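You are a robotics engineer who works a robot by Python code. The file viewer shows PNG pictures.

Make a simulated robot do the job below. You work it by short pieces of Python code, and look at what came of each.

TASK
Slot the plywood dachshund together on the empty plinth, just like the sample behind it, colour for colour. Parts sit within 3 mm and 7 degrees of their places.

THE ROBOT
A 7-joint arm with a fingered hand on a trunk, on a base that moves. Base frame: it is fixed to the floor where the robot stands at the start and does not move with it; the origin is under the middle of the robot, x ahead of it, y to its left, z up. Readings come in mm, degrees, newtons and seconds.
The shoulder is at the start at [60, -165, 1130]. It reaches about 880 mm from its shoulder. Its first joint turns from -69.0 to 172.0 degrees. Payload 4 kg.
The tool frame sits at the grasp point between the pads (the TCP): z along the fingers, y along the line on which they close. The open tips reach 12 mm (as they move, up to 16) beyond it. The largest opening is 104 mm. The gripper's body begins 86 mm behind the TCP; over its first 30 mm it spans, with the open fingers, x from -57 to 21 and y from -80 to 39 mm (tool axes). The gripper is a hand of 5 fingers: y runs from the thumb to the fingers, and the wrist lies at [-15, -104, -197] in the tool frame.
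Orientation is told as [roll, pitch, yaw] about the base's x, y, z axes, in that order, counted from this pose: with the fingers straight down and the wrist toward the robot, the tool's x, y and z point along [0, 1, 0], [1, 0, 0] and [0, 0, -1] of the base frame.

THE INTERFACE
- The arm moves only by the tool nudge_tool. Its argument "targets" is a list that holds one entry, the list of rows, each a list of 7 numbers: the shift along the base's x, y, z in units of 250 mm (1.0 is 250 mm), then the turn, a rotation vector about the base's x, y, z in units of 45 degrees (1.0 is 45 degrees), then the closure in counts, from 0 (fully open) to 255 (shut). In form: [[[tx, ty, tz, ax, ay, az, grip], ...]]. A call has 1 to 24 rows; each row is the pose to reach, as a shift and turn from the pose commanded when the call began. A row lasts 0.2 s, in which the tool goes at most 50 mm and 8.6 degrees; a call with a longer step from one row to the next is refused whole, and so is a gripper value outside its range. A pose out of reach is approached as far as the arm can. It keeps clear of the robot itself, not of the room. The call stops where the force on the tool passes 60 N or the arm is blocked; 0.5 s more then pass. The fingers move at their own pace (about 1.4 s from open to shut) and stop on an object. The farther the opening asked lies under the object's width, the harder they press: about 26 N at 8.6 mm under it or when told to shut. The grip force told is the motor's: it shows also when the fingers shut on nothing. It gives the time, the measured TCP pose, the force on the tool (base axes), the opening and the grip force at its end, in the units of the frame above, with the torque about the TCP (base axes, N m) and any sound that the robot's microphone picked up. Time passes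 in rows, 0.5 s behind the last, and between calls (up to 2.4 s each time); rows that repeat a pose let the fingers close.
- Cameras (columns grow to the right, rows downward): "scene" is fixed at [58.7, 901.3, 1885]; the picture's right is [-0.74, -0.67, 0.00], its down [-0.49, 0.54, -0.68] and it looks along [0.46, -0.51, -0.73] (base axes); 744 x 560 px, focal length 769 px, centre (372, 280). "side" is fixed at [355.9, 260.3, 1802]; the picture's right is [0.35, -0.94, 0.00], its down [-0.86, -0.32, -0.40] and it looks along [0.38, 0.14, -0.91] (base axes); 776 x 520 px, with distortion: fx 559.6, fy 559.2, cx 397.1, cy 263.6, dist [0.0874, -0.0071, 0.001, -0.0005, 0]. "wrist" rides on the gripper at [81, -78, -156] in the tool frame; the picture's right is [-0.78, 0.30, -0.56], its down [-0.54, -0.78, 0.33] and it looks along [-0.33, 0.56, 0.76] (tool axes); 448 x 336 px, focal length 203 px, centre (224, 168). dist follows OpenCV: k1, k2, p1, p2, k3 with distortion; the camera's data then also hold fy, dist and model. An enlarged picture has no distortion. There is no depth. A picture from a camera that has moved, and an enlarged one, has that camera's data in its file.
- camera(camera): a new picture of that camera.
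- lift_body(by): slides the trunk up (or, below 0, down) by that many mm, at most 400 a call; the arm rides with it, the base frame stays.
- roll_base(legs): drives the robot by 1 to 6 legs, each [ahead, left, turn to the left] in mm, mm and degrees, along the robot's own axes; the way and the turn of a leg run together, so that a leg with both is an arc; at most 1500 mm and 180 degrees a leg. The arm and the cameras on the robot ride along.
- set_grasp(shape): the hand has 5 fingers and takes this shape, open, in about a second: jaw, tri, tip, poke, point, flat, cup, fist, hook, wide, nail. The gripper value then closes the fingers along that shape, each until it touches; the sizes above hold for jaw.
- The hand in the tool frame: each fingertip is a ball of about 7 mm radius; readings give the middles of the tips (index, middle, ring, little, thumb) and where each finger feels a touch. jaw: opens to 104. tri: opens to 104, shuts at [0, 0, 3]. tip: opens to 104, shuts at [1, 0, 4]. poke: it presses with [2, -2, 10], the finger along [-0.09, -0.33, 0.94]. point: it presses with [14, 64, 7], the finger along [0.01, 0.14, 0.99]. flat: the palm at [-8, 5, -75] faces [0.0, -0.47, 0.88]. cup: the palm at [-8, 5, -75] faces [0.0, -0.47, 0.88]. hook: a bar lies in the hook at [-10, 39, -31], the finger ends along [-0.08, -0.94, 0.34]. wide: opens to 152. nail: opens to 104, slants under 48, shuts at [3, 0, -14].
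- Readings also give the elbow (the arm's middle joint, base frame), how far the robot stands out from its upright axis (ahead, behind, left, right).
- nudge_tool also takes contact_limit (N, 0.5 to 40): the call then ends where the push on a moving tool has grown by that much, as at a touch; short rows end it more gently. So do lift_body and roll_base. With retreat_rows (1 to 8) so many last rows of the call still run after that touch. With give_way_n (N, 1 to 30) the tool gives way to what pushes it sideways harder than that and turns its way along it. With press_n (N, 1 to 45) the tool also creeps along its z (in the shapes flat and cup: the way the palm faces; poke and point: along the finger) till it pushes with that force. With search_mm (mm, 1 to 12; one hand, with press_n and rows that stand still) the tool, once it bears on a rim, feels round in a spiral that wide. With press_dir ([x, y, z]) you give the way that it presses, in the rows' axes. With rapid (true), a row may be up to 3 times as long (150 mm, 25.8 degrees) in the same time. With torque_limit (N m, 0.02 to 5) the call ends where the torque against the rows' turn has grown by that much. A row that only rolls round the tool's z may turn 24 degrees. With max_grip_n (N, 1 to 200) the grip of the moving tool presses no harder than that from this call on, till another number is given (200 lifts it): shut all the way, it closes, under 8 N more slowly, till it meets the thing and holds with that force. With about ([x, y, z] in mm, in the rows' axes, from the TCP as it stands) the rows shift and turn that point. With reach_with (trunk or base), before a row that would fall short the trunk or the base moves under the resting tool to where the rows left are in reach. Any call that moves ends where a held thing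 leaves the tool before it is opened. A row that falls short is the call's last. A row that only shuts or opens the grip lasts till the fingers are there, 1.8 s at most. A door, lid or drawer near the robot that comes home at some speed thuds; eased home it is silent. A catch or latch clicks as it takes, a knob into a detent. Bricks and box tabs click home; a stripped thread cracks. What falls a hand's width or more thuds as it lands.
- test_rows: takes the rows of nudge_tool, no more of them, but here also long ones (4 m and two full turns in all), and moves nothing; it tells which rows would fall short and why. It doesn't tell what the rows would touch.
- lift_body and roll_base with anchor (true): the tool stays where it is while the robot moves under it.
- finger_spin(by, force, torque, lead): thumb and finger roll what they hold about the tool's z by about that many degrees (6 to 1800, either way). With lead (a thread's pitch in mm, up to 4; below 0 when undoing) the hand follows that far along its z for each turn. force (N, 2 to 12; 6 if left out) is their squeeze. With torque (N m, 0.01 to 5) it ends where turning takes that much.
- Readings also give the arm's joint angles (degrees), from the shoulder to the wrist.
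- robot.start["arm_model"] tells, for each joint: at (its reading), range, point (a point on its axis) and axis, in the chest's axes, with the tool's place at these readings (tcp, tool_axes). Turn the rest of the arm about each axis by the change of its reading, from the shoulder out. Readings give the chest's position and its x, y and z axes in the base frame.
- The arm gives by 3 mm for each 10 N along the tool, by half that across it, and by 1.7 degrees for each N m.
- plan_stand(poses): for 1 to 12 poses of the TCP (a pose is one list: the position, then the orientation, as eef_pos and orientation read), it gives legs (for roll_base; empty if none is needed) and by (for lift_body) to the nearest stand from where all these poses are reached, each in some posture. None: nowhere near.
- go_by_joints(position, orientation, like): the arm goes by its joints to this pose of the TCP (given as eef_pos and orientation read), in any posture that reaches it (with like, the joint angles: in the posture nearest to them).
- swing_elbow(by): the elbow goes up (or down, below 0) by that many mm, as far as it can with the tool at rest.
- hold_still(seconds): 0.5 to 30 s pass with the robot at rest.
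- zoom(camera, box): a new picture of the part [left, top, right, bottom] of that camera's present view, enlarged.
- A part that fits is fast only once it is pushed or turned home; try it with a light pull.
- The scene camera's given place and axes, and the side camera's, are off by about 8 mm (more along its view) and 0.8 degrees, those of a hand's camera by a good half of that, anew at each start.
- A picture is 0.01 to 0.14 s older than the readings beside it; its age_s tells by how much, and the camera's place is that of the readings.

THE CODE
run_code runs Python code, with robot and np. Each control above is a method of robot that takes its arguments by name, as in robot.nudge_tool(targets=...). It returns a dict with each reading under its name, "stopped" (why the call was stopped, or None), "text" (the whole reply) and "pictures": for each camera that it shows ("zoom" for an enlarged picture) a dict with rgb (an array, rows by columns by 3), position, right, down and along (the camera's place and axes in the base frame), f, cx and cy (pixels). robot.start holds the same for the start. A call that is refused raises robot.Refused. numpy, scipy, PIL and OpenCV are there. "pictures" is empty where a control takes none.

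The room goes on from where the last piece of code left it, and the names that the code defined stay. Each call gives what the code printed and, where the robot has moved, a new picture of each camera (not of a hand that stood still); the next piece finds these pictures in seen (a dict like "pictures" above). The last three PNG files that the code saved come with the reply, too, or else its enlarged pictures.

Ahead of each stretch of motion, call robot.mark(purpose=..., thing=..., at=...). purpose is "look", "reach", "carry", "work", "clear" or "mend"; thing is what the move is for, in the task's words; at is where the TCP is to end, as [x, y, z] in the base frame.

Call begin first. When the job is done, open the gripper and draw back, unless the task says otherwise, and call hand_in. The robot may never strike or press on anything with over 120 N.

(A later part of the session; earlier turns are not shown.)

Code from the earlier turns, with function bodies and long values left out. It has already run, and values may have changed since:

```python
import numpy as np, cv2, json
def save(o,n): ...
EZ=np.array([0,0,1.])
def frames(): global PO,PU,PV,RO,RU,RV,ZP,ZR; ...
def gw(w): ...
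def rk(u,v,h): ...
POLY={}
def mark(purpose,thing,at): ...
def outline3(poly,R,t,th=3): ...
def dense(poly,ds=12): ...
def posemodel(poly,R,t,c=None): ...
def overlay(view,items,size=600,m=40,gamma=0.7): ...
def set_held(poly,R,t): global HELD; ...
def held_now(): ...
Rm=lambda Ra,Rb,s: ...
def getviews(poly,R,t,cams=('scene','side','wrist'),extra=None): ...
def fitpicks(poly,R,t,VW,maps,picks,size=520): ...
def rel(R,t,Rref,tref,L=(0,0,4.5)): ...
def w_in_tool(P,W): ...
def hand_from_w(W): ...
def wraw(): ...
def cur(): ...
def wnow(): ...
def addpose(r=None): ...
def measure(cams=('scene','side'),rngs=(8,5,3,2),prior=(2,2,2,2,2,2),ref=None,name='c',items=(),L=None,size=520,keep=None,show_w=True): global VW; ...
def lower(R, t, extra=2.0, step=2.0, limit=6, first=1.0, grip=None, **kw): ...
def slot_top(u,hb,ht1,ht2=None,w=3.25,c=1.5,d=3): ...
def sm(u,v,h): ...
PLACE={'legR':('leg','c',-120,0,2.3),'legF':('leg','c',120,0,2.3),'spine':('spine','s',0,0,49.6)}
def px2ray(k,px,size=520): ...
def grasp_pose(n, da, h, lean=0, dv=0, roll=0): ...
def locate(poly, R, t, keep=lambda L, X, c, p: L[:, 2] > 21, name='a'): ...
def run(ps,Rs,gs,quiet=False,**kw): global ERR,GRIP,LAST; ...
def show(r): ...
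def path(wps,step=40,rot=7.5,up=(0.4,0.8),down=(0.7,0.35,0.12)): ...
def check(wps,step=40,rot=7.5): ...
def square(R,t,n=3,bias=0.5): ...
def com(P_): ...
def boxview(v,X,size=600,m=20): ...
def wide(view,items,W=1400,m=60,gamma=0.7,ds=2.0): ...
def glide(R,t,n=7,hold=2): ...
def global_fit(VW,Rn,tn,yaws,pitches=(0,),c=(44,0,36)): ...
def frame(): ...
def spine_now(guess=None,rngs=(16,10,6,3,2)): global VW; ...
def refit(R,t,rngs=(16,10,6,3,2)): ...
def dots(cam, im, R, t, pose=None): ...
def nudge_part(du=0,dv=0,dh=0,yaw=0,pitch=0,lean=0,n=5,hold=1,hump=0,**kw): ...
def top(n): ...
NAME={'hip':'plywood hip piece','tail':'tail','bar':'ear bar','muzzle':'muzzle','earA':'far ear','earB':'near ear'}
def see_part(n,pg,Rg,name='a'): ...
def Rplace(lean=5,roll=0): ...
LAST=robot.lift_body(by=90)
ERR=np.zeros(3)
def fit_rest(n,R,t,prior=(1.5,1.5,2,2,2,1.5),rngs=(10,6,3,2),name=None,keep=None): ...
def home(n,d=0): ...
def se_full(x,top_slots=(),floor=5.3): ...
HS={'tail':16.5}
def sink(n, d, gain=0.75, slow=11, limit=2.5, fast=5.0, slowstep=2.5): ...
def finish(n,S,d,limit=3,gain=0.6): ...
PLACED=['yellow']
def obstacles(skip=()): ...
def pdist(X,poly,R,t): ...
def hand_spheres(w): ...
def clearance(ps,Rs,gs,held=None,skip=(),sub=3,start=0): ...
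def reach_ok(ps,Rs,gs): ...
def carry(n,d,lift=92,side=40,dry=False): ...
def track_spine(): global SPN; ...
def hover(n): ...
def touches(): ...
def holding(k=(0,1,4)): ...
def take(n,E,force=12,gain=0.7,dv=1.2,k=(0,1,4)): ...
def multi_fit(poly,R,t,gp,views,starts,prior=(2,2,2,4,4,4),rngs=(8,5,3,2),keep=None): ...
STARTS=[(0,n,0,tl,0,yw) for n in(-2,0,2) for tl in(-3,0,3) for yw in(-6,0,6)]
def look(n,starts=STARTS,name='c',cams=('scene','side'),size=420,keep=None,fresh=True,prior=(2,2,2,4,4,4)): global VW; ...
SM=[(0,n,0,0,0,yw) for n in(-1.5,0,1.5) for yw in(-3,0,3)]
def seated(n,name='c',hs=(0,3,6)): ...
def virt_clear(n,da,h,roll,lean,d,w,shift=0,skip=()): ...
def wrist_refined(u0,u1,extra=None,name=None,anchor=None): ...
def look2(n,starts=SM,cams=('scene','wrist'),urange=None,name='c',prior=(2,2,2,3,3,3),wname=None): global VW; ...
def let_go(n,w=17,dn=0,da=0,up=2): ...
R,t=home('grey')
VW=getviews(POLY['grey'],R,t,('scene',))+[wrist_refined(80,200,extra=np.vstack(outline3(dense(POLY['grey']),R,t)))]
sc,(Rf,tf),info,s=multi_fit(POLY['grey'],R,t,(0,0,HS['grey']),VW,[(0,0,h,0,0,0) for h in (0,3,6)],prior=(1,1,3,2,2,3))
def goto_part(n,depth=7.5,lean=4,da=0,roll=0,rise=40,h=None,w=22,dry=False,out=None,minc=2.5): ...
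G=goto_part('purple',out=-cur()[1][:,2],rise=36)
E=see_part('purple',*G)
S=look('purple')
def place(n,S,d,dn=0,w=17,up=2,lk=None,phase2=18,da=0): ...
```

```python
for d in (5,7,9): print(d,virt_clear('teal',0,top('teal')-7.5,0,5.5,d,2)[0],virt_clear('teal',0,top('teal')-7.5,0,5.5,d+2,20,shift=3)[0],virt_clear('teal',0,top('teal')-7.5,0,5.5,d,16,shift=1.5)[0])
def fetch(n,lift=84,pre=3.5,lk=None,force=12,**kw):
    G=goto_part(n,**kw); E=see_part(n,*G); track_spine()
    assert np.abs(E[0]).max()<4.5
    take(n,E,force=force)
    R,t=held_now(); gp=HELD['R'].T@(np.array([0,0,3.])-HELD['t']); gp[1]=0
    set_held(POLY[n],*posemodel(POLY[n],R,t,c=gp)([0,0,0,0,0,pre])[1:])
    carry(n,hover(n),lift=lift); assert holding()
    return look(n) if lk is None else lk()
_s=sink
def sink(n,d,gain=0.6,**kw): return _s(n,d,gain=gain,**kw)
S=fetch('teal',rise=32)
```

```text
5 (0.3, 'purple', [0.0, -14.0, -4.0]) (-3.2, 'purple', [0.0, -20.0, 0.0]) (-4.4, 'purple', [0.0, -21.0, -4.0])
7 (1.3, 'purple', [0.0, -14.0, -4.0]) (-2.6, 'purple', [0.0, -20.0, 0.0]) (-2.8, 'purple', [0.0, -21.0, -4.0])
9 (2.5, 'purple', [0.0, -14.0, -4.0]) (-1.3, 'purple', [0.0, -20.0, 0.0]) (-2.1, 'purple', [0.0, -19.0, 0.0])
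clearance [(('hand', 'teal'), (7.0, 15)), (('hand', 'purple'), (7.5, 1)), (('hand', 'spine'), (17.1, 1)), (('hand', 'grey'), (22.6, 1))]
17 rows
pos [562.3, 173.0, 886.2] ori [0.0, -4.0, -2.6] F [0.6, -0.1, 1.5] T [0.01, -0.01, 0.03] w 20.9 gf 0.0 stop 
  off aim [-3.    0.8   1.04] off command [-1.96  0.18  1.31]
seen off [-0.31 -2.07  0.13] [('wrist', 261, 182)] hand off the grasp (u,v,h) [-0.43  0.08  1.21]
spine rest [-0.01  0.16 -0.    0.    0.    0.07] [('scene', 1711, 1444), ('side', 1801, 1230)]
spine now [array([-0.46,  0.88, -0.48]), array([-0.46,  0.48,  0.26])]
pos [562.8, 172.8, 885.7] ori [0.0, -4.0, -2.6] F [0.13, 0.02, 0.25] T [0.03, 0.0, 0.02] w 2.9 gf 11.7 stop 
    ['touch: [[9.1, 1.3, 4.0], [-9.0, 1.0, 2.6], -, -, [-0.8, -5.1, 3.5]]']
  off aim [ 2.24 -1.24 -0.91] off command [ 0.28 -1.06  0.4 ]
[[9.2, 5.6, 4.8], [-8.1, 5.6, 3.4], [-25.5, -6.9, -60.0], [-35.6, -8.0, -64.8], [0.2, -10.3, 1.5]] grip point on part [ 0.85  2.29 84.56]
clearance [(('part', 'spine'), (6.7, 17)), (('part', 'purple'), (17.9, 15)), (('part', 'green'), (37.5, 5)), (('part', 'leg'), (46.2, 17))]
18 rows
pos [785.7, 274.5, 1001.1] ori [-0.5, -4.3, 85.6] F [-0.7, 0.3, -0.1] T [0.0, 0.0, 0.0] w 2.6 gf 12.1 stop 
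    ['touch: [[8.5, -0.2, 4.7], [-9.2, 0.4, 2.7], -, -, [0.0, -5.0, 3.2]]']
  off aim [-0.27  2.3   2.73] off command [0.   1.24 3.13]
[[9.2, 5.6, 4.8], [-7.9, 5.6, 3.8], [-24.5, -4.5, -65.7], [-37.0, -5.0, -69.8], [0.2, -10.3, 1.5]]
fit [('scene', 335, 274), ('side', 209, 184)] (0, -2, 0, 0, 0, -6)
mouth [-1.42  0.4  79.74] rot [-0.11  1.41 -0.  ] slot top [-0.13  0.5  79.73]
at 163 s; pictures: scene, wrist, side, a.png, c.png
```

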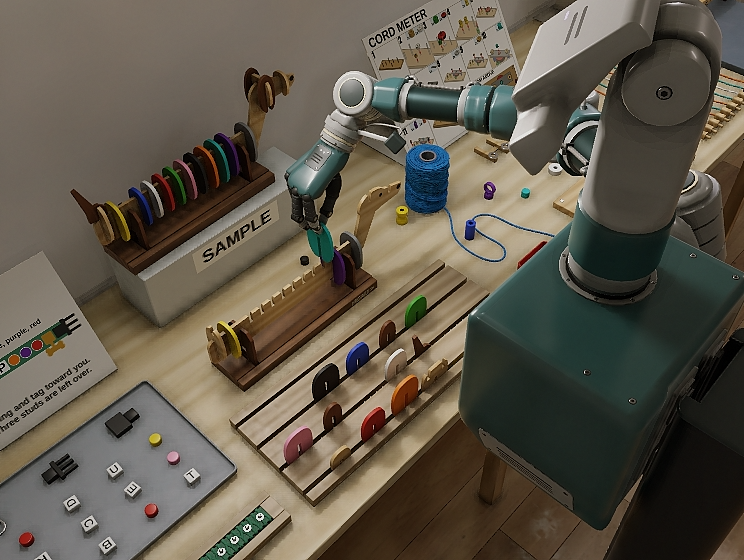

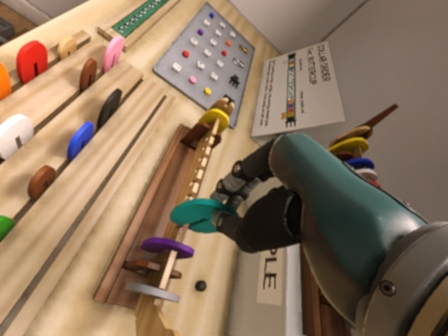

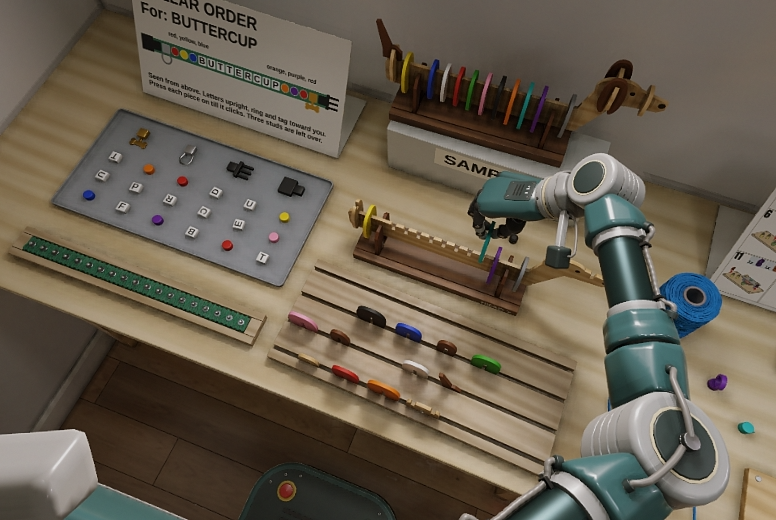

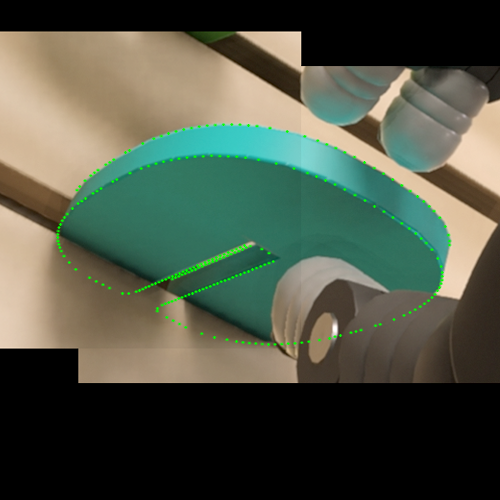

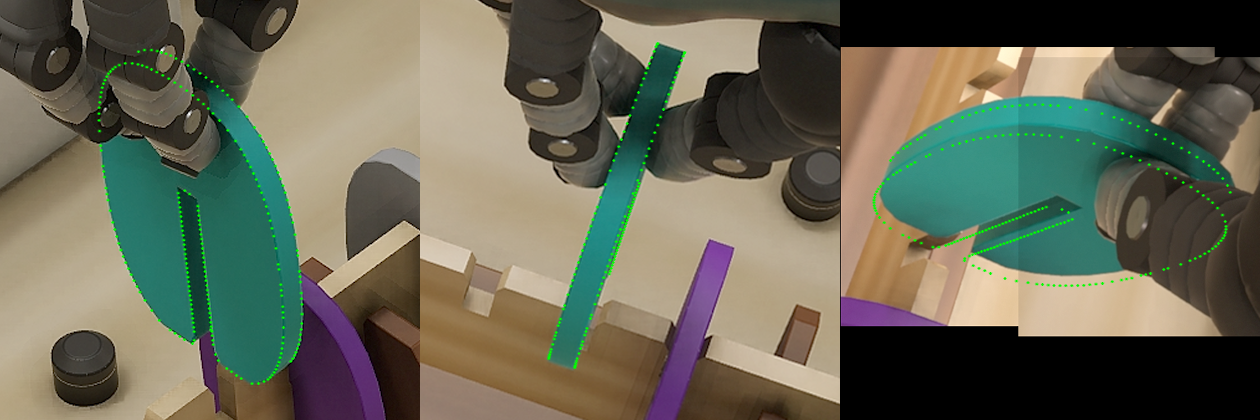

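```python
def let_go(n,w=18,dn=0,da=0,up=6):
    p0,Rh0=cur(); mark('clear',NAME.get(n,n+' rib'),p0+40*EZ); R=home(n)[0]; d=R[:,1]*dn+R[:,0]*da
    run([p0+d*0.35,p0+d*0.75+0.3*up*EZ,p0+d+up*EZ],[Rh0]*3,[gw(w-6),gw(w-3),gw(w)]); print(LAST['fingertips']); PLACED.append(n)
place('teal',S,8,dn=3.5,w=18,up=6)
seated('teal'); seated('purple',name=None)
```

```text
shift [-0.06 -0.44 -0.  ]
pos [785.8, 271.3, 939.5] ori [-1.8, -4.3, 85.7] F [0.0, 0.0, 0.0] T [-0.01, 0.03, 0.01] w 1.3 gf 12.0 stop 
    ['touch: [[8.3, 1.0, 4.4], [-8.8, 1.0, 3.1], -, -, [0.2, -4.2, 3.3]]']
  off aim [ 0.62 -1.64 -3.35] off command [ 0.62 -0.41 -0.21]
fit [('scene', 310, 266), ('side', 212, 209)] (0, 0, 0, 0, 0, 3)
mouth [-0.27  1.61 18.61] rot [ 0.82  0.74 -0.37] slot top [ 0.41  0.86 18.6 ]
shift -0.3 down 10.600000000000001
pos [785.6, 272.4, 930.3] ori [-1.8, -4.3, 85.7] F [0.1, 0.7, 0.6] T [0.0, 0.01, -0.02] w 1.1 gf 11.4 stop 
    ['touch: [[9.3, 0.9, 4.0], [-8.7, 2.2, 2.2], -, -, [-0.2, -4.8, 3.3]]']
  off aim [-0.58  0.33  1.11] off command [ 0.04 -0.08  0.89]
pos [787.5, 275.4, 938.2] ori [-1.9, -4.3, 85.7] F [0.0, 0.1, -0.5] T [-0.03, -0.02, 0.0] w 17.3 gf 0.0 stop 
  off aim [ 0.81 -0.27  0.01] off command [ 0.85 -0.35  0.9 ]
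[[9.6, 15.7, 4.3], [-8.2, 15.9, 4.2], [-25.5, -5.8, -64.0], [-36.8, -5.6, -68.2], [-0.2, -19.2, 3.0]]
teal seated off [ 0.17 -0.13  1.76] [-1.47  0.13  0.54] [('scene', 314, 261), ('side', 215, 188)]
purple seated off [-0.16 -0.49 -0.4 ] [-0.26  0.08 -0.25] [('scene', 259, 177), ('side', 171, 147)]
at 169 s; pictures: scene, wrist, side, b.png, c.png
```

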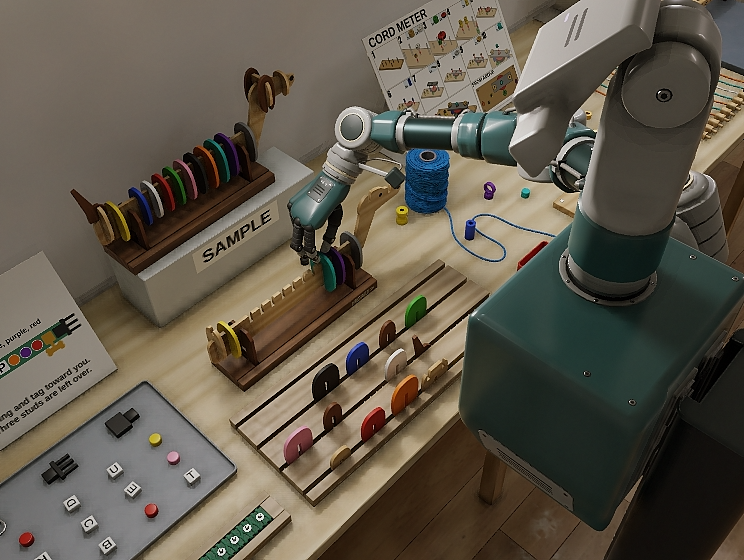

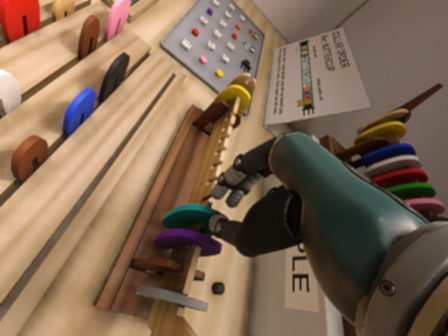

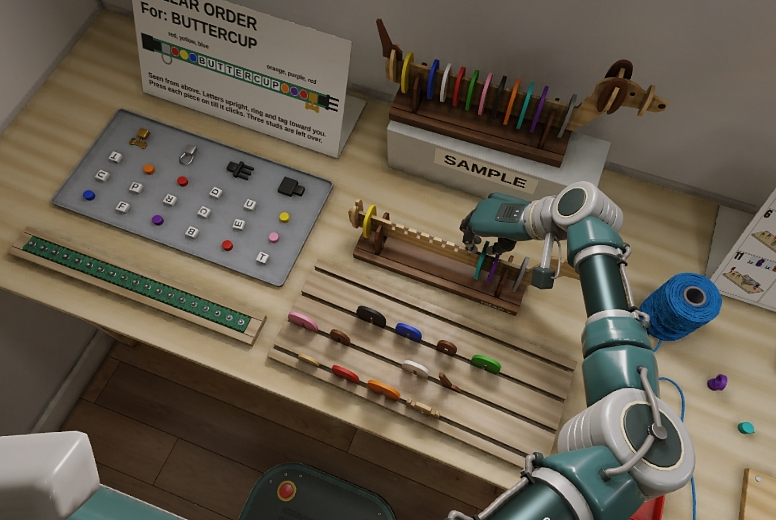

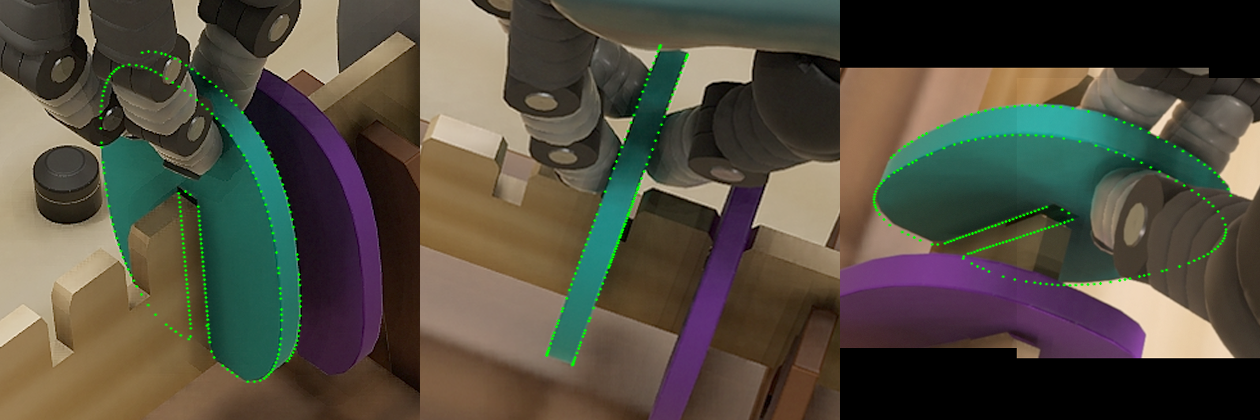

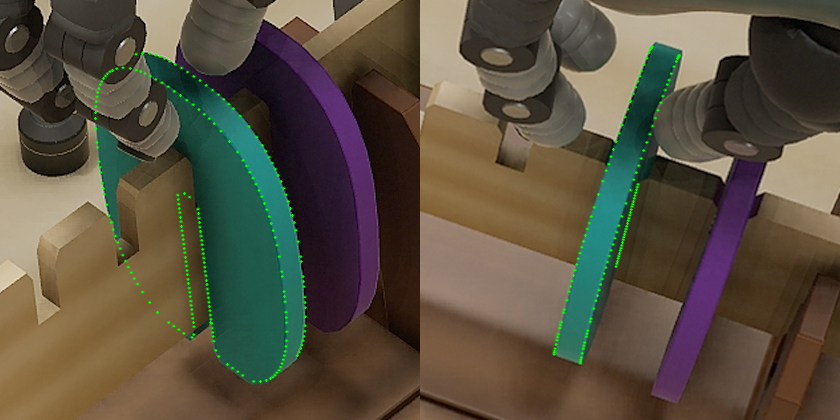

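```python
def sink(n,d,gain=0.6,**kw): return _s(n,d+0.7*np.clip(ERR[2],-2,3.5),gain=gain,**kw)
def fetch(n,lift=84,pre=3.5,lk=None,force=12,prev=None,**kw):
    G=goto_part(n,**kw); E=see_part(n,*G,name=None); track_spine()
    if prev: seated(prev,name='b')
    assert np.abs(E[0]).max()<4.5
    take(n,E,force=force)
    R,t=held_now(); gp=HELD['R'].T@(np.array([0,0,3.])-HELD['t']); gp[1]=0
    set_held(POLY[n],*posemodel(POLY[n],R,t,c=gp)([0,0,0,0,0,pre])[1:])
    carry(n,hover(n),lift=lift); assert holding()
    return look(n) if lk is None else lk()
S=fetch('orange',rise=28,prev='teal',lift=82)
```

```text
clearance [(('hand', 'orange'), (7.0, 15)), (('hand', 'teal'), (13.0, 1)), (('hand', 'purple'), (14.4, 1)), (('hand', 'white'), (24.2, 16))]
17 rows
pos [517.1, 355.2, 884.1] ori [0.3, -3.9, -2.5] F [0.8, 0.1, -0.7] T [0.01, 0.0, 0.0] w 20.9 gf 0.0 stop 
  off aim [-0.73 -1.74  0.53] off command [ 0.12 -2.09  1.43]
seen off [ 0.71 -1.25  0.85] [('wrist', 242, 162)] hand off the grasp (u,v,h) [ 1.05  1.64 -0.03]
spine rest [-0.07 -0.03  0.04 -0.   -0.    0.01] [('scene', 1657, 1378), ('side', 1773, 1210)]
spine now [array([-0.53,  0.84, -0.44]), array([-0.53,  0.47,  0.31])]
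teal seated off [-0.05 -0.02 -0.47] [0.22 0.5  0.31] [('scene', 336, 299), ('side', 215, 204)]
pos [517.1, 355.1, 884.2] ori [0.4, -4.0, -2.6] F [-0.17, -0.02, 0.37] T [0.0, -0.02, 0.01] w 1.8 gf 12.3 stop 
    ['touch: [[7.6, 1.3, 4.3], [-8.6, 2.0, 3.1], -, -, [-0.5, -3.9, 2.9]]']
  off aim [ 0.09 -0.03  0.06] off command [ 0.21 -2.12  1.48]
[[7.9, 5.8, 4.3], [-8.8, 7.2, 2.7], [-25.3, -6.9, -60.0], [-36.7, -8.2, -65.5], [-1.4, -9.6, 2.7]] grip point on part [ 1.09  1.65 81.2 ]
clearance [(('part', 'spine'), (6.7, 17)), (('part', 'teal'), (17.6, 15)), (('part', 'bar'), (22.6, 2)), (('part', 'red'), (25.5, 2))]
18 rows
pos [787.2, 297.8, 996.0] ori [-0.2, -4.0, 85.7] F [0.0, 0.0, -0.5] T [-0.01, -0.04, 0.02] w 1.7 gf 12.0 stop 
    ['touch: [[9.1, 1.4, 3.8], [-8.5, 1.9, 3.1], -, -, [0.6, -3.6, 2.9]]']
  off aim [-0.31  1.43  0.83] off command [-0.1  -0.69  2.32]
[[8.6, 4.8, 4.7], [-8.8, 7.2, 2.7], [-24.0, -4.4, -65.6], [-36.4, -6.4, -70.3], [-1.4, -9.6, 2.7]]
fit [('scene', 324, 285), ('side', 197, 171)] (0, 0, 0, -3, 0, 0)
mouth [ 0.23  2.08 76.73] rot [-0.09  0.76 -0.35] slot top [ 0.9   2.15 76.73]
at 178 s; pictures: scene, wrist, side, b.png, c.png
```

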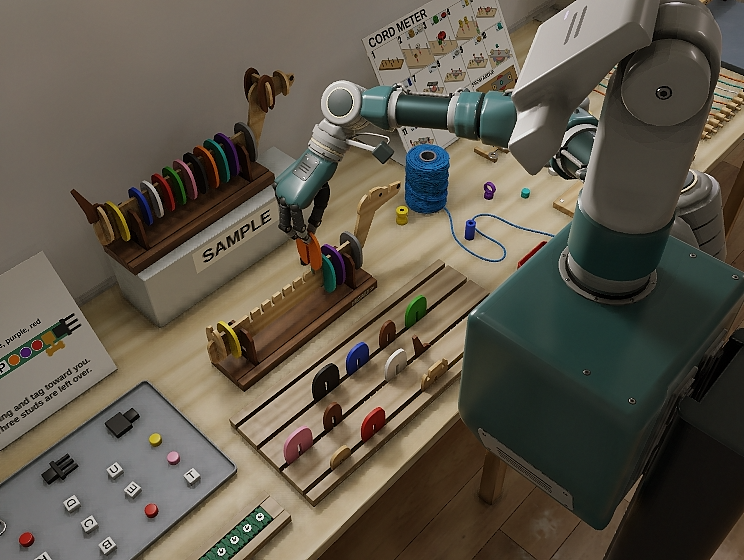

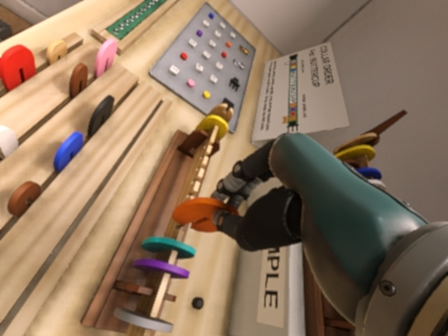

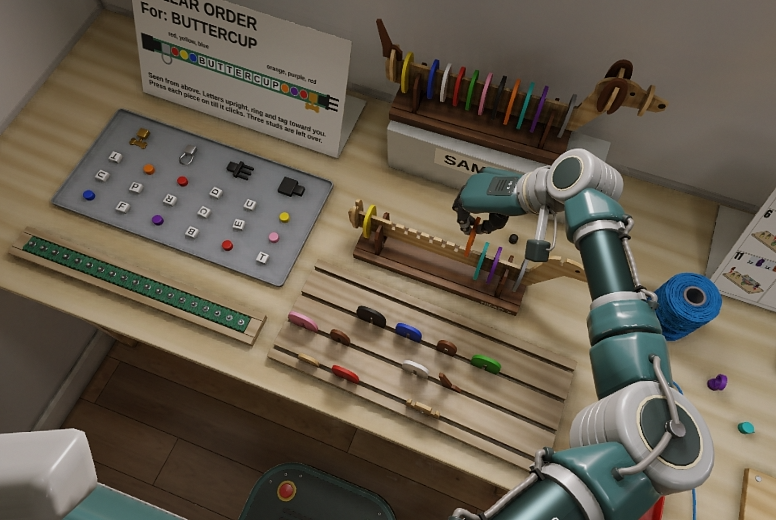

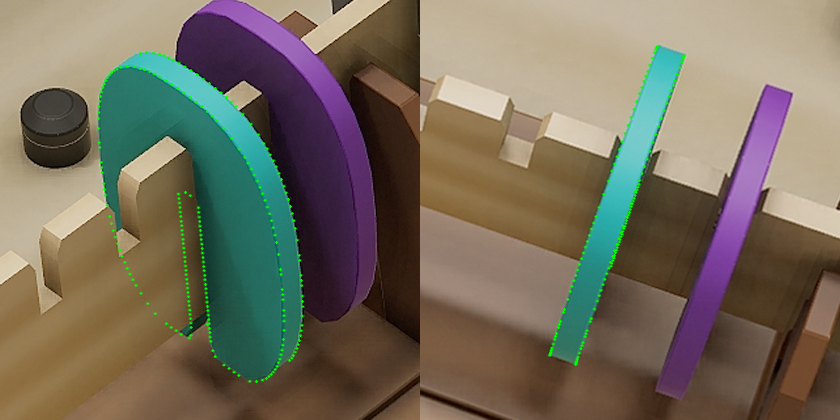

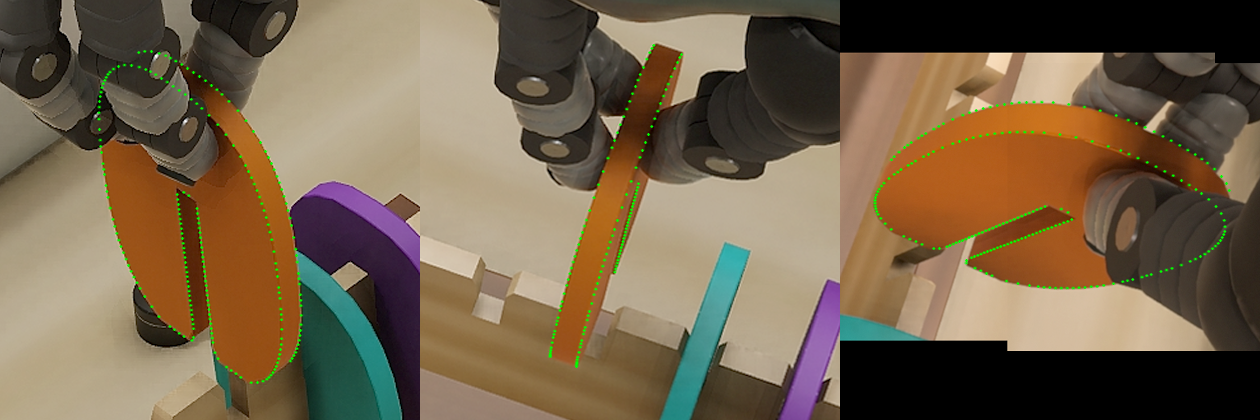

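```python
place('orange',S,8,dn=3.5,w=18,up=6)
```

```text
shift [-0.49 -1.42 -0.  ]
pos [786.6, 296.1, 941.4] ori [-1.0, -4.0, 85.7] F [0.6, 1.4, -0.3] T [0.01, 0.02, 0.01] w 1.7 gf 12.4 stop 
    ['touch: [[9.2, 1.3, 3.5], [-9.0, 1.7, 3.1], -, -, [-0.3, -3.4, 3.1]]']
  off aim [-1.15  0.09 -0.62] off command [-1.25 -0.6   1.7 ]
fit [('scene', 297, 253), ('side', 193, 173)] (0, -1.5, 0, 0, 0, -3)
mouth [-0.41 -0.01 21.44] rot [-0.12  0.05 -0.36] slot top [-0.36  0.09 21.44]
shift 0 down 13.440000000000001
pos [788.4, 294.8, 927.5] ori [-1.0, -4.0, 85.7] F [-0.4, -0.8, -0.2] T [0.01, -0.01, -0.02] w 1.7 gf 12.5 stop 
    ['touch: [[9.2, 1.4, 4.5], [-8.9, 2.3, 2.2], -, -, [0.1, -3.9, 3.3]]']
  off aim [ 2.71 -0.14 -0.69] off command [ 1.46 -0.74  1.01]
pos [787.7, 299.4, 933.7] ori [-1.0, -4.0, 85.7] F [0.3, -0.1, 0.6] T [-0.03, -0.01, 0.0] w 16.0 gf 0.0 stop 
  off aim [-0.55  1.41 -1.15] off command [ 0.91  0.67 -0.14]
[[9.8, 15.2, 4.0], [-9.3, 14.6, 4.3], [-25.0, -8.6, -62.2], [-36.8, -7.9, -67.7], [-0.9, -18.5, 3.3]]
at 184 s; pictures: scene, wrist, side, b.png
```

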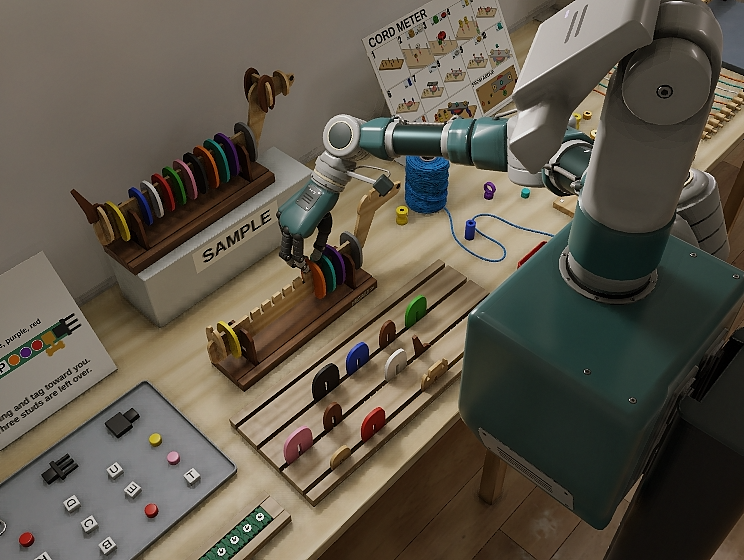

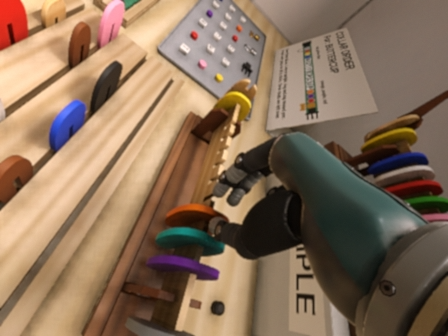

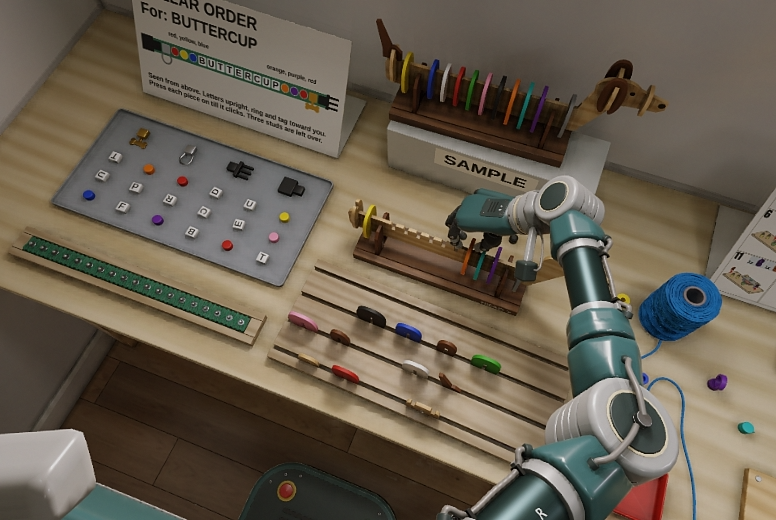

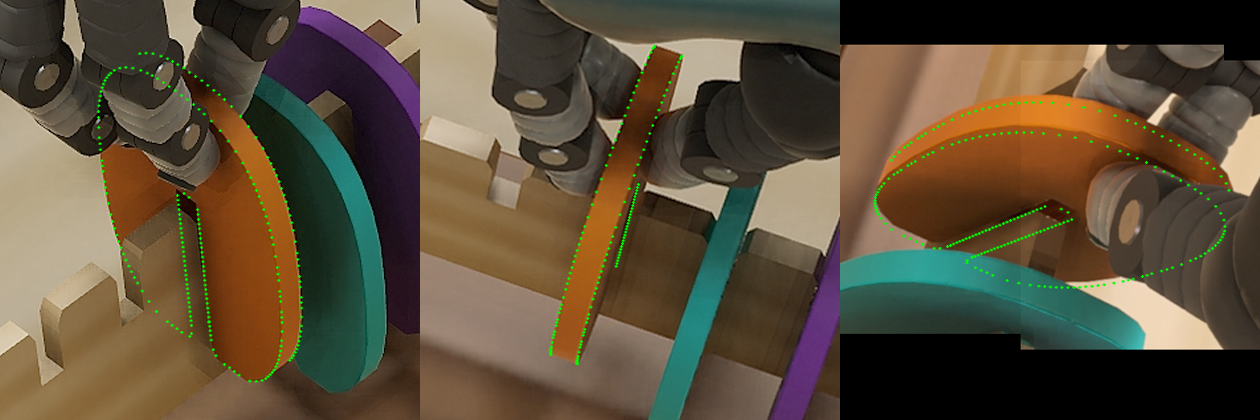

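```python
S=fetch('black',rise=28,prev='orange',lift=82)
```

```text
clearance [(('hand', 'black'), (7.0, 15)), (('hand', 'orange'), (10.0, 1)), (('hand', 'teal'), (11.7, 1)), (('hand', 'spine'), (23.8, 1))]
17 rows
pos [629.0, 419.8, 883.3] ori [0.1, -4.1, -2.4] F [-0.8, -1.2, -0.7] T [-0.04, 0.0, 0.01] w 21.0 gf 0.1 stop 
  off aim [-1.35 -2.38  0.32] off command [-0.44 -1.71  0.18]
seen off [ 1.39 -0.03 -2.04] [('wrist', 248, 136)] hand off the grasp (u,v,h) [ 1.02 -0.16  2.66]
spine rest [-0.06  0.    0.04 -0.    0.   -0.  ] [('scene', 1598, 1320), ('side', 1752, 1183)]
spine now [array([-0.59,  0.85, -0.39]), array([-0.59,  0.47,  0.35])]
orange seated off [ 0.06  0.09 -0.09] [0.28 0.79 0.3 ] [('scene', 320, 297), ('side', 201, 155)]
pos [630.1, 420.5, 881.3] ori [0.2, -3.9, -2.2] F [-0.3, -0.2, -0.5] T [0.01, -0.01, 0.05] w 1.8 gf 11.9 stop 
    ['touch: [[7.4, 1.8, 3.5], [-8.4, 1.4, 2.4], -, -, [0.7, -3.7, 3.2]]']
  off aim [-0.06  0.31  1.02] off command [-0.5  -1.39  1.2 ]
[[8.2, 7.2, 4.3], [-8.2, 6.5, 4.2], [-25.1, -7.2, -59.5], [-35.6, -6.7, -65.9], [-0.1, -9.4, 2.1]] grip point on part [ 0.75  0.65 80.58]
clearance [(('part', 'spine'), (6.7, 17)), (('part', 'orange'), (17.6, 15)), (('part', 'blue'), (21.9, 2)), (('part', 'teal'), (41.6, 15))]
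18 rows
pos [787.2, 321.9, 994.1] ori [-0.4, -4.0, 85.4] F [0.0, 0.1, -0.4] T [-0.03, 0.0, -0.03] w 1.8 gf 12.6 stop 
    ['touch: [[7.6, 1.9, 4.1], [-7.9, 2.4, 2.6], -, -, [0.4, -4.5, 3.2]]']
  off aim [0.13 2.28 0.18] off command [-0.37  0.88  1.37]
[[8.2, 7.2, 4.3], [-8.7, 5.9, 2.4], [-25.3, -4.7, -64.3], [-37.5, -6.0, -70.6], [-0.1, -9.4, 2.1]]
fit [('scene', 286, 247), ('side', 194, 172)] (0, 2, 0, 0, 0, 0)
mouth [-0.2   2.13 74.97] rot [ 0.41  0.87 -4.73] slot top [ 0.52  1.76 74.96]
at 194 s; pictures: scene, wrist, side, b.png, c.png
```

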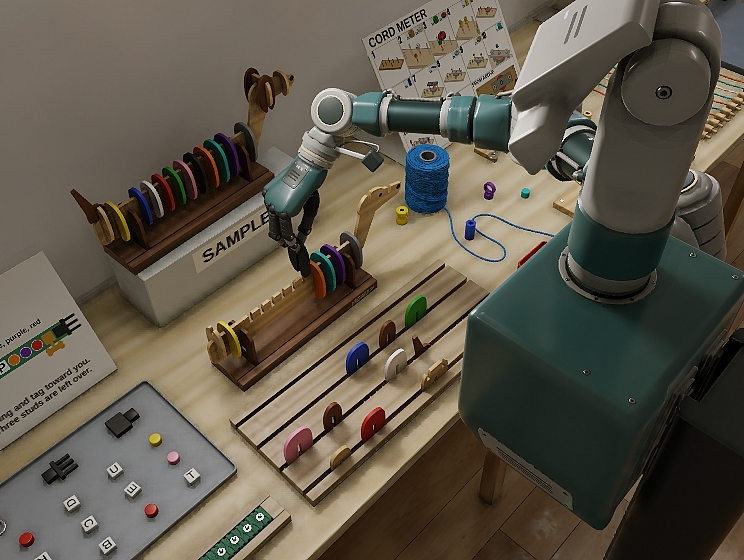

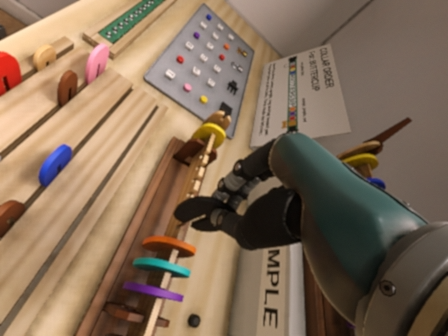

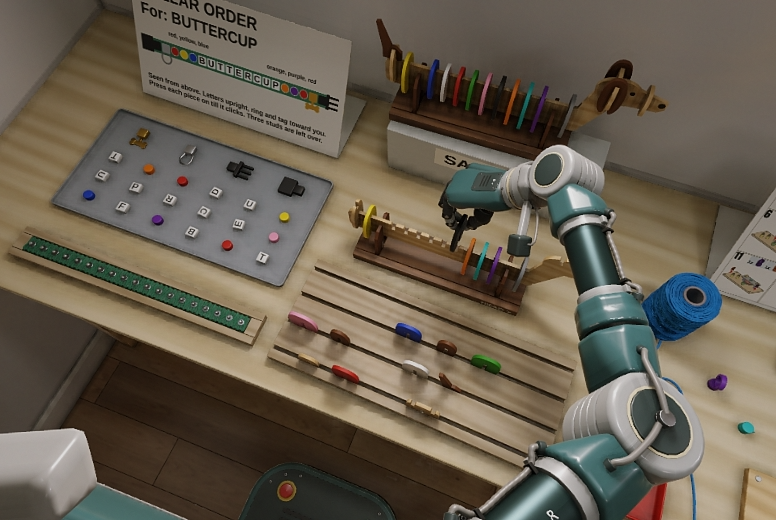

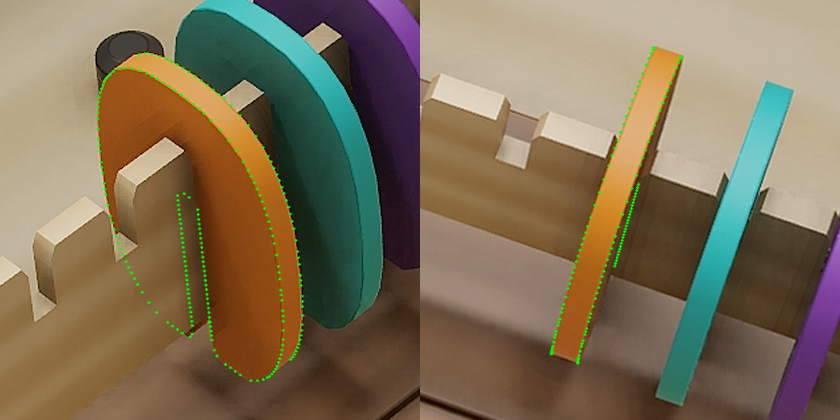

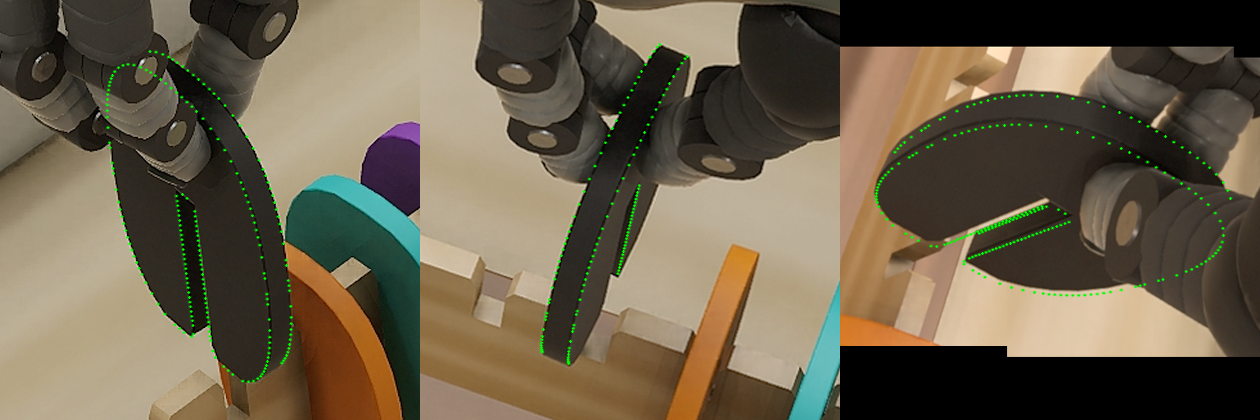

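```python
place('black',S,8,dn=3.5,w=18,up=6)
S=fetch('pink',rise=28,prev='black',lift=82)
```

```text
shift [-0.35 -1.03 -0.  ]
pos [786.2, 318.2, 941.4] ori [-1.3, -3.9, 90.3] F [0.1, -0.4, -0.5] T [-0.04, 0.01, 0.0] w 1.8 gf 12.0 stop 
    ['touch: [[8.7, 2.2, 4.5], [-8.1, 2.3, 3.4], -, -, [0.0, -3.7, 2.9]]']
  off aim [-0.61 -1.3  -0.24] off command [-0.97 -0.42  1.14]
fit [('scene', 239, 195), ('side', 187, 121)] (0, -1.5, 0, 0, 0, 0)
mouth [-0.03 -0.79 23.2 ] rot [ 0.54 -0.3   0.3 ] slot top [-0.28 -1.24 23.2 ]
shift 0.54 down 15.2
pos [786.8, 319.0, 927.4] ori [-1.2, -3.9, 90.3] F [0.3, -0.6, 0.1] T [-0.02, -0.02, -0.01] w 0.0 gf 12.2 stop 
    ['touch: [[9.0, 1.6, 3.9], [-7.7, 1.9, 3.3], -, -, [-0.2, -3.9, 3.0]]']
  off aim [ 1.39 -0.16 -0.45] off command [ 0.41 -0.57  0.69]
pos [786.9, 321.2, 932.7] ori [-1.3, -3.9, 90.3] F [0.0, -0.9, 0.7] T [-0.03, -0.01, 0.0] w 15.2 gf 0.0 stop 
  off aim [0.14 0.19 0.24] off command [ 0.55 -0.39  0.93]
[[8.6, 15.2, 4.2], [-7.7, 14.7, 3.5], [-25.0, -6.0, -62.0], [-37.6, -8.5, -67.5], [0.4, -16.7, 2.5]]
clearance [(('hand', 'pink'), (7.0, 16)), (('hand', 'black'), (10.6, 1)), (('hand', 'orange'), (11.9, 1)), (('hand', 'spine'), (23.8, 1))]
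18 rows
pos [580.0, 532.6, 879.9] ori [0.3, -3.8, -2.4] F [0.2, 0.7, 0.4] T [-0.03, -0.01, -0.03] w 21.8 gf 0.1 stop 
  off aim [-1.7   0.61  1.73] off command [-1.14  0.22  2.66]
seen off [ 0.24 -1.52 -0.65] [('wrist', 213, 166)] hand off the grasp (u,v,h) [-0.78  0.8   2.69]
spine rest [-0.03 -0.02 -0.   -0.   -0.    0.01] [('scene', 1539, 1259), ('side', 1732, 1150)]
spine now [array([-0.62,  0.82, -0.39]), array([-0.62,  0.46,  0.35])]
black seated off [-0.42  0.27  0.03] [0.14 0.37 0.5 ] [('scene', 313, 258), ('side', 195, 127)]
pos [580.1, 533.5, 877.9] ori [0.3, -3.8, -2.4] F [0.5, 0.2, 0.4] T [0.0, 0.0, 0.0] w 2.7 gf 12.2 stop 
    ['touch: [[9.4, 0.7, 3.2], [-8.3, 1.5, 2.6], -, -, [0.6, -3.9, 3.2]]']
  off aim [ 0.19 -1.51 -0.55] off command [-0.96 -1.29  2.12]
[[8.8, 5.7, 4.5], [-8.6, 6.7, 3.5], [-25.2, -7.4, -61.5], [-36.5, -8.2, -66.7], [0.0, -8.7, 2.9]] grip point on part [ 0.73  1.04 75.61]
clearance [(('part', 'spine'), (6.7, 17)), (('part', 'black'), (17.6, 15)), (('part', 'earB'), (29.4, 2)), (('part', 'orange'), (41.6, 15))]
18 rows
pos [789.7, 343.4, 988.6] ori [-0.4, -3.8, 85.3] F [-0.4, 0.2, 0.5] T [0.01, 0.01, 0.02] w 2.7 gf 12.1 stop 
    ['touch: [[9.2, 1.1, 2.9], [-9.6, 2.4, 3.0], -, -, [0.4, -3.4, 2.7]]']
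  off aim [ 2.36 -0.28 -0.73] off command [ 1.4  -1.57  1.38]
[[8.8, 5.7, 4.5], [-8.6, 6.7, 3.5], [-24.5, -5.6, -65.5], [-36.9, -5.3, -71.1], [0.0, -8.7, 2.9]]
fit [('scene', 294, 260), ('side', 177, 151)] (0, -2, 0, 0, 0, -6)
mouth [ 5.09 -0.16 68.83] rot [ 0.82 -1.25 -1.65] slot top [ 4.08 -0.8  68.81]
at 210 s; pictures: scene, wrist, side, b.png, c.png
```

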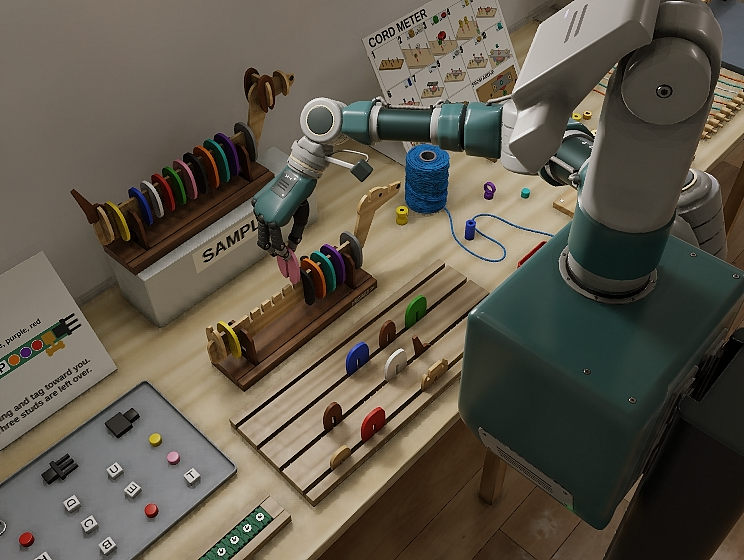

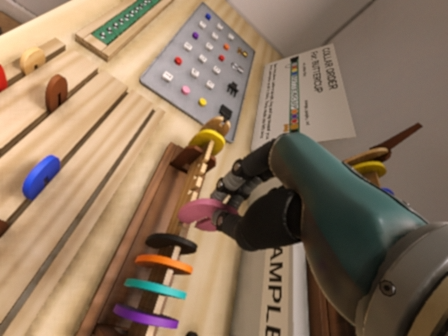

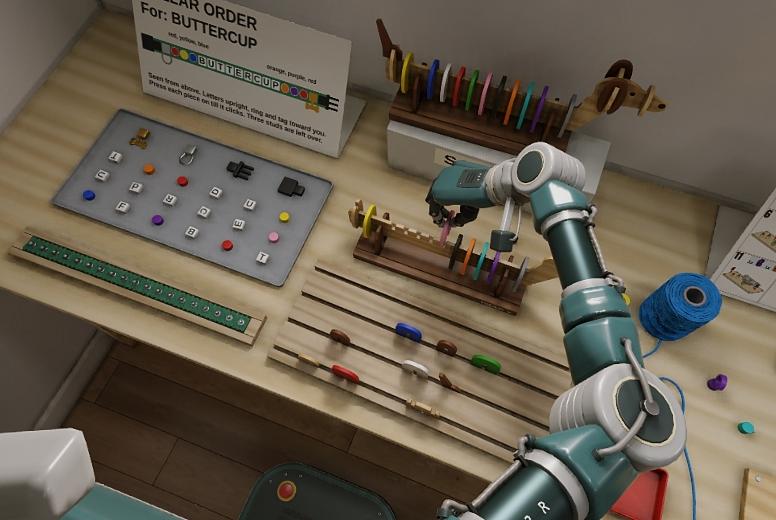

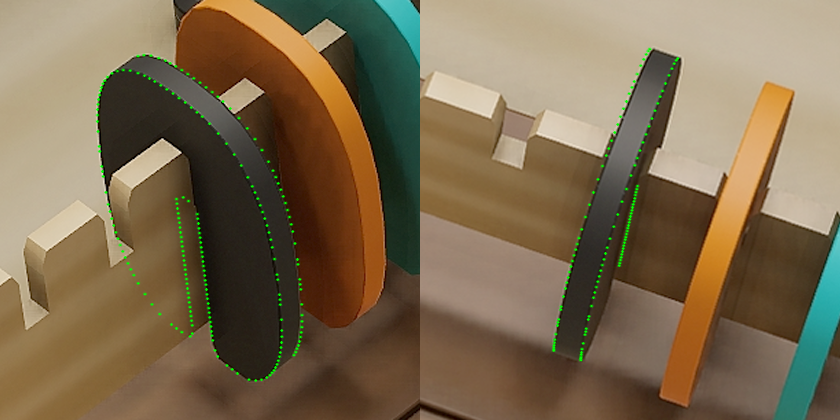

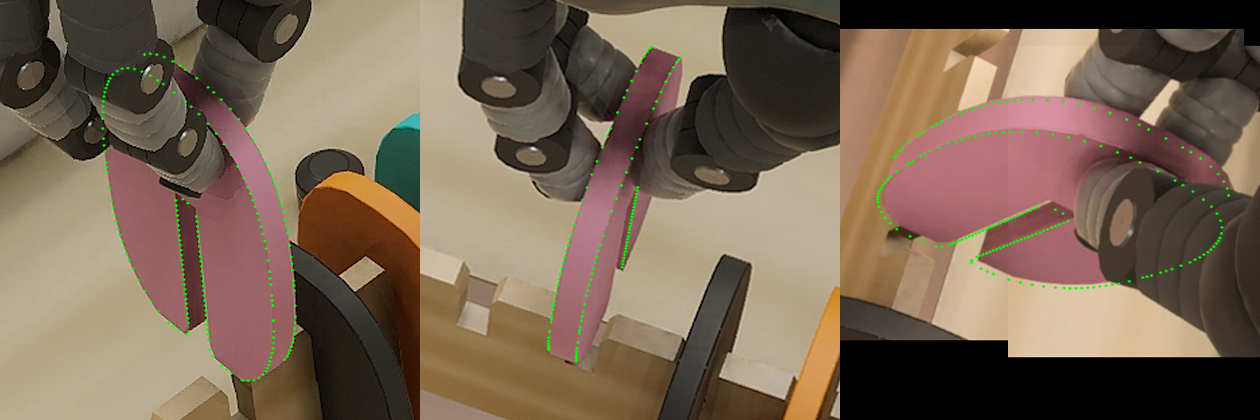

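```python
for n in ['pink','green','red','white','blue']: print(n,PLACE[n][1:],HS[n],top(n),hover(n))
```

```text
pink ('c', 0, 0, np.float64(41.5363072603929)) 50.76369273960711 82.84950383551981 69.6636927396071
green ('c', -24, 0, np.float64(43.58387866919555)) 48.71612133080446 79.59023233095343 67.61612133080445
red ('c', -48, 0, np.float64(45.59484797751237)) 46.70515202248764 77.15800894797988 65.60515202248763
white ('c', -72, 0, np.float64(46.84982989652699)) 45.45017010347302 75.2030278073896 64.350170103473
blue ('c', -96, 0, np.float64(45.46874346571617)) 46.83125653428384 77.1294872100597 65.73125653428383
at 210 s; pictures: none, as the robot has not moved
```

```python
place('pink',S,8,dn=3.5,w=18,up=6)
S=fetch('green',rise=28,prev='pink',lift=82)
```

```text
shift [-1.88  0.63  0.02]
pos [789.1, 345.7, 964.4] ori [0.9, -3.0, 87.3] F [-0.7, -0.2, -0.5] T [0.01, 0.02, 0.0] w 1.7 gf 11.6 stop stopped in row 10: the force on the tool changed by as much as was ask
    ['touch: [[8.0, 1.6, 3.6], [-9.6, 2.3, 3.4], -, -, [0.1, -5.3, 2.7]]']
  off aim [-1.43  1.97 21.06] off command [0. 0. 0.]
Traceback (most recent call last):
  File "code100", line 1, in <module>
    place('pink',S,8,dn=3.5,w=18,up=6)
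    ~~~~~^^^^^^^^^^^^^^^^^^^^^^^^^^^^^
  File "code91", line 5, in place
    sink(n,phase2+4); assert not LAST['stopped']
                             ^^^^^^^^^^^^^^^^^^^
AssertionError
at 213 s; pictures: scene, wrist, side
```

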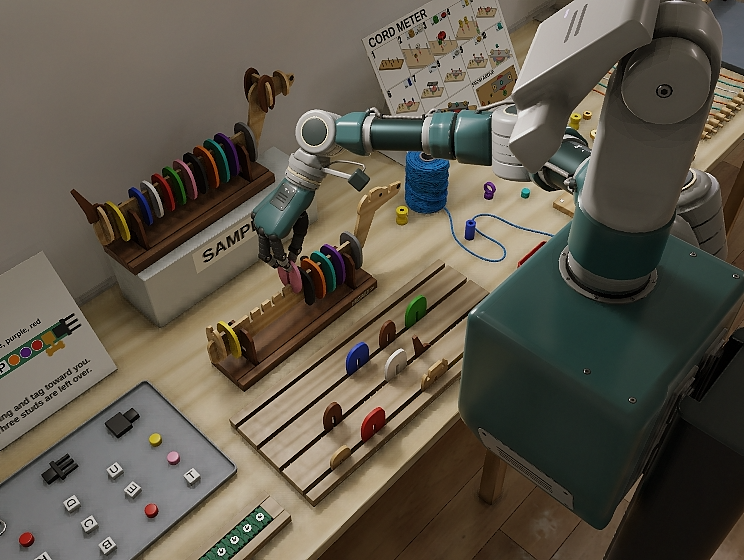

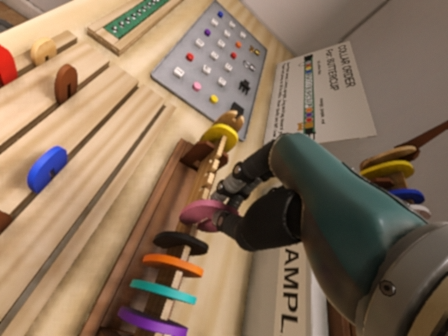

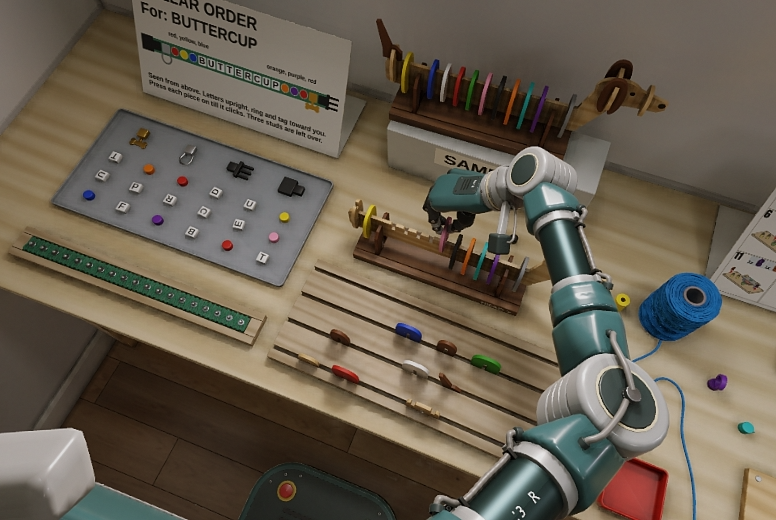

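```python
print(LAST['text'][:900])
S=look('pink',starts=STARTS,size=520)
```

```text
clock: 213.0
eef_pos: [789.1, 345.7, 964.4]
orientation: [0.9, -3.0, 87.3]
force: [-0.7, -0.2, -0.5]
ft_torque: [0.01, 0.02, 0.0]
width: 1.7
grasp_force: 11.6
shape: tri
fingertips: [[8.7, 4.2, 3.7], [-8.6, 6.7, 3.5], [-25.0, -3.5, -66.0], [-36.9, -5.3, -71.1], [-1.6, -10.0, 2.7]]
touch: [[8.0, 1.6, 3.6], [-9.6, 2.3, 3.4], -, -, [0.1, -5.3, 2.7]]
joint angles: [65.5, 31.7, -75.6, 58.9, 110.5, -65.0, -73.4]
elbow: [504.1, 114.9, 1219.4]
joints allow a turn about the tool's z of: [220.0, -40.0]
trunk travel left (down, up): [-833.0, 77.0]
robot x, y, heading: [170.3, 444.8, -0.1]
stands out: [680.0, 240.0, 240.0, 403.0]
chest position: [176.5, 440.4, 1337.6]
chest axes: [[1.0, -0.0089, -0.0033], [0.0089, 1.0, 0.0024], [0.0033, -0.0024, 1.0]]
stopped in row 10: the force on the tool changed by as much as was asked; the commanded pose now lies on the row's line, as far along as the tool got
fit [('scene', 277, 243), ('side', 182, 164)] (0, -2, 0, 3, 0, -6)
mouth [ 4.69  0.08 44.98] rot [-1.01 -2.03  2.04] slot top [ 3.07  0.85 44.94]
at 213 s; pictures: c.png
```

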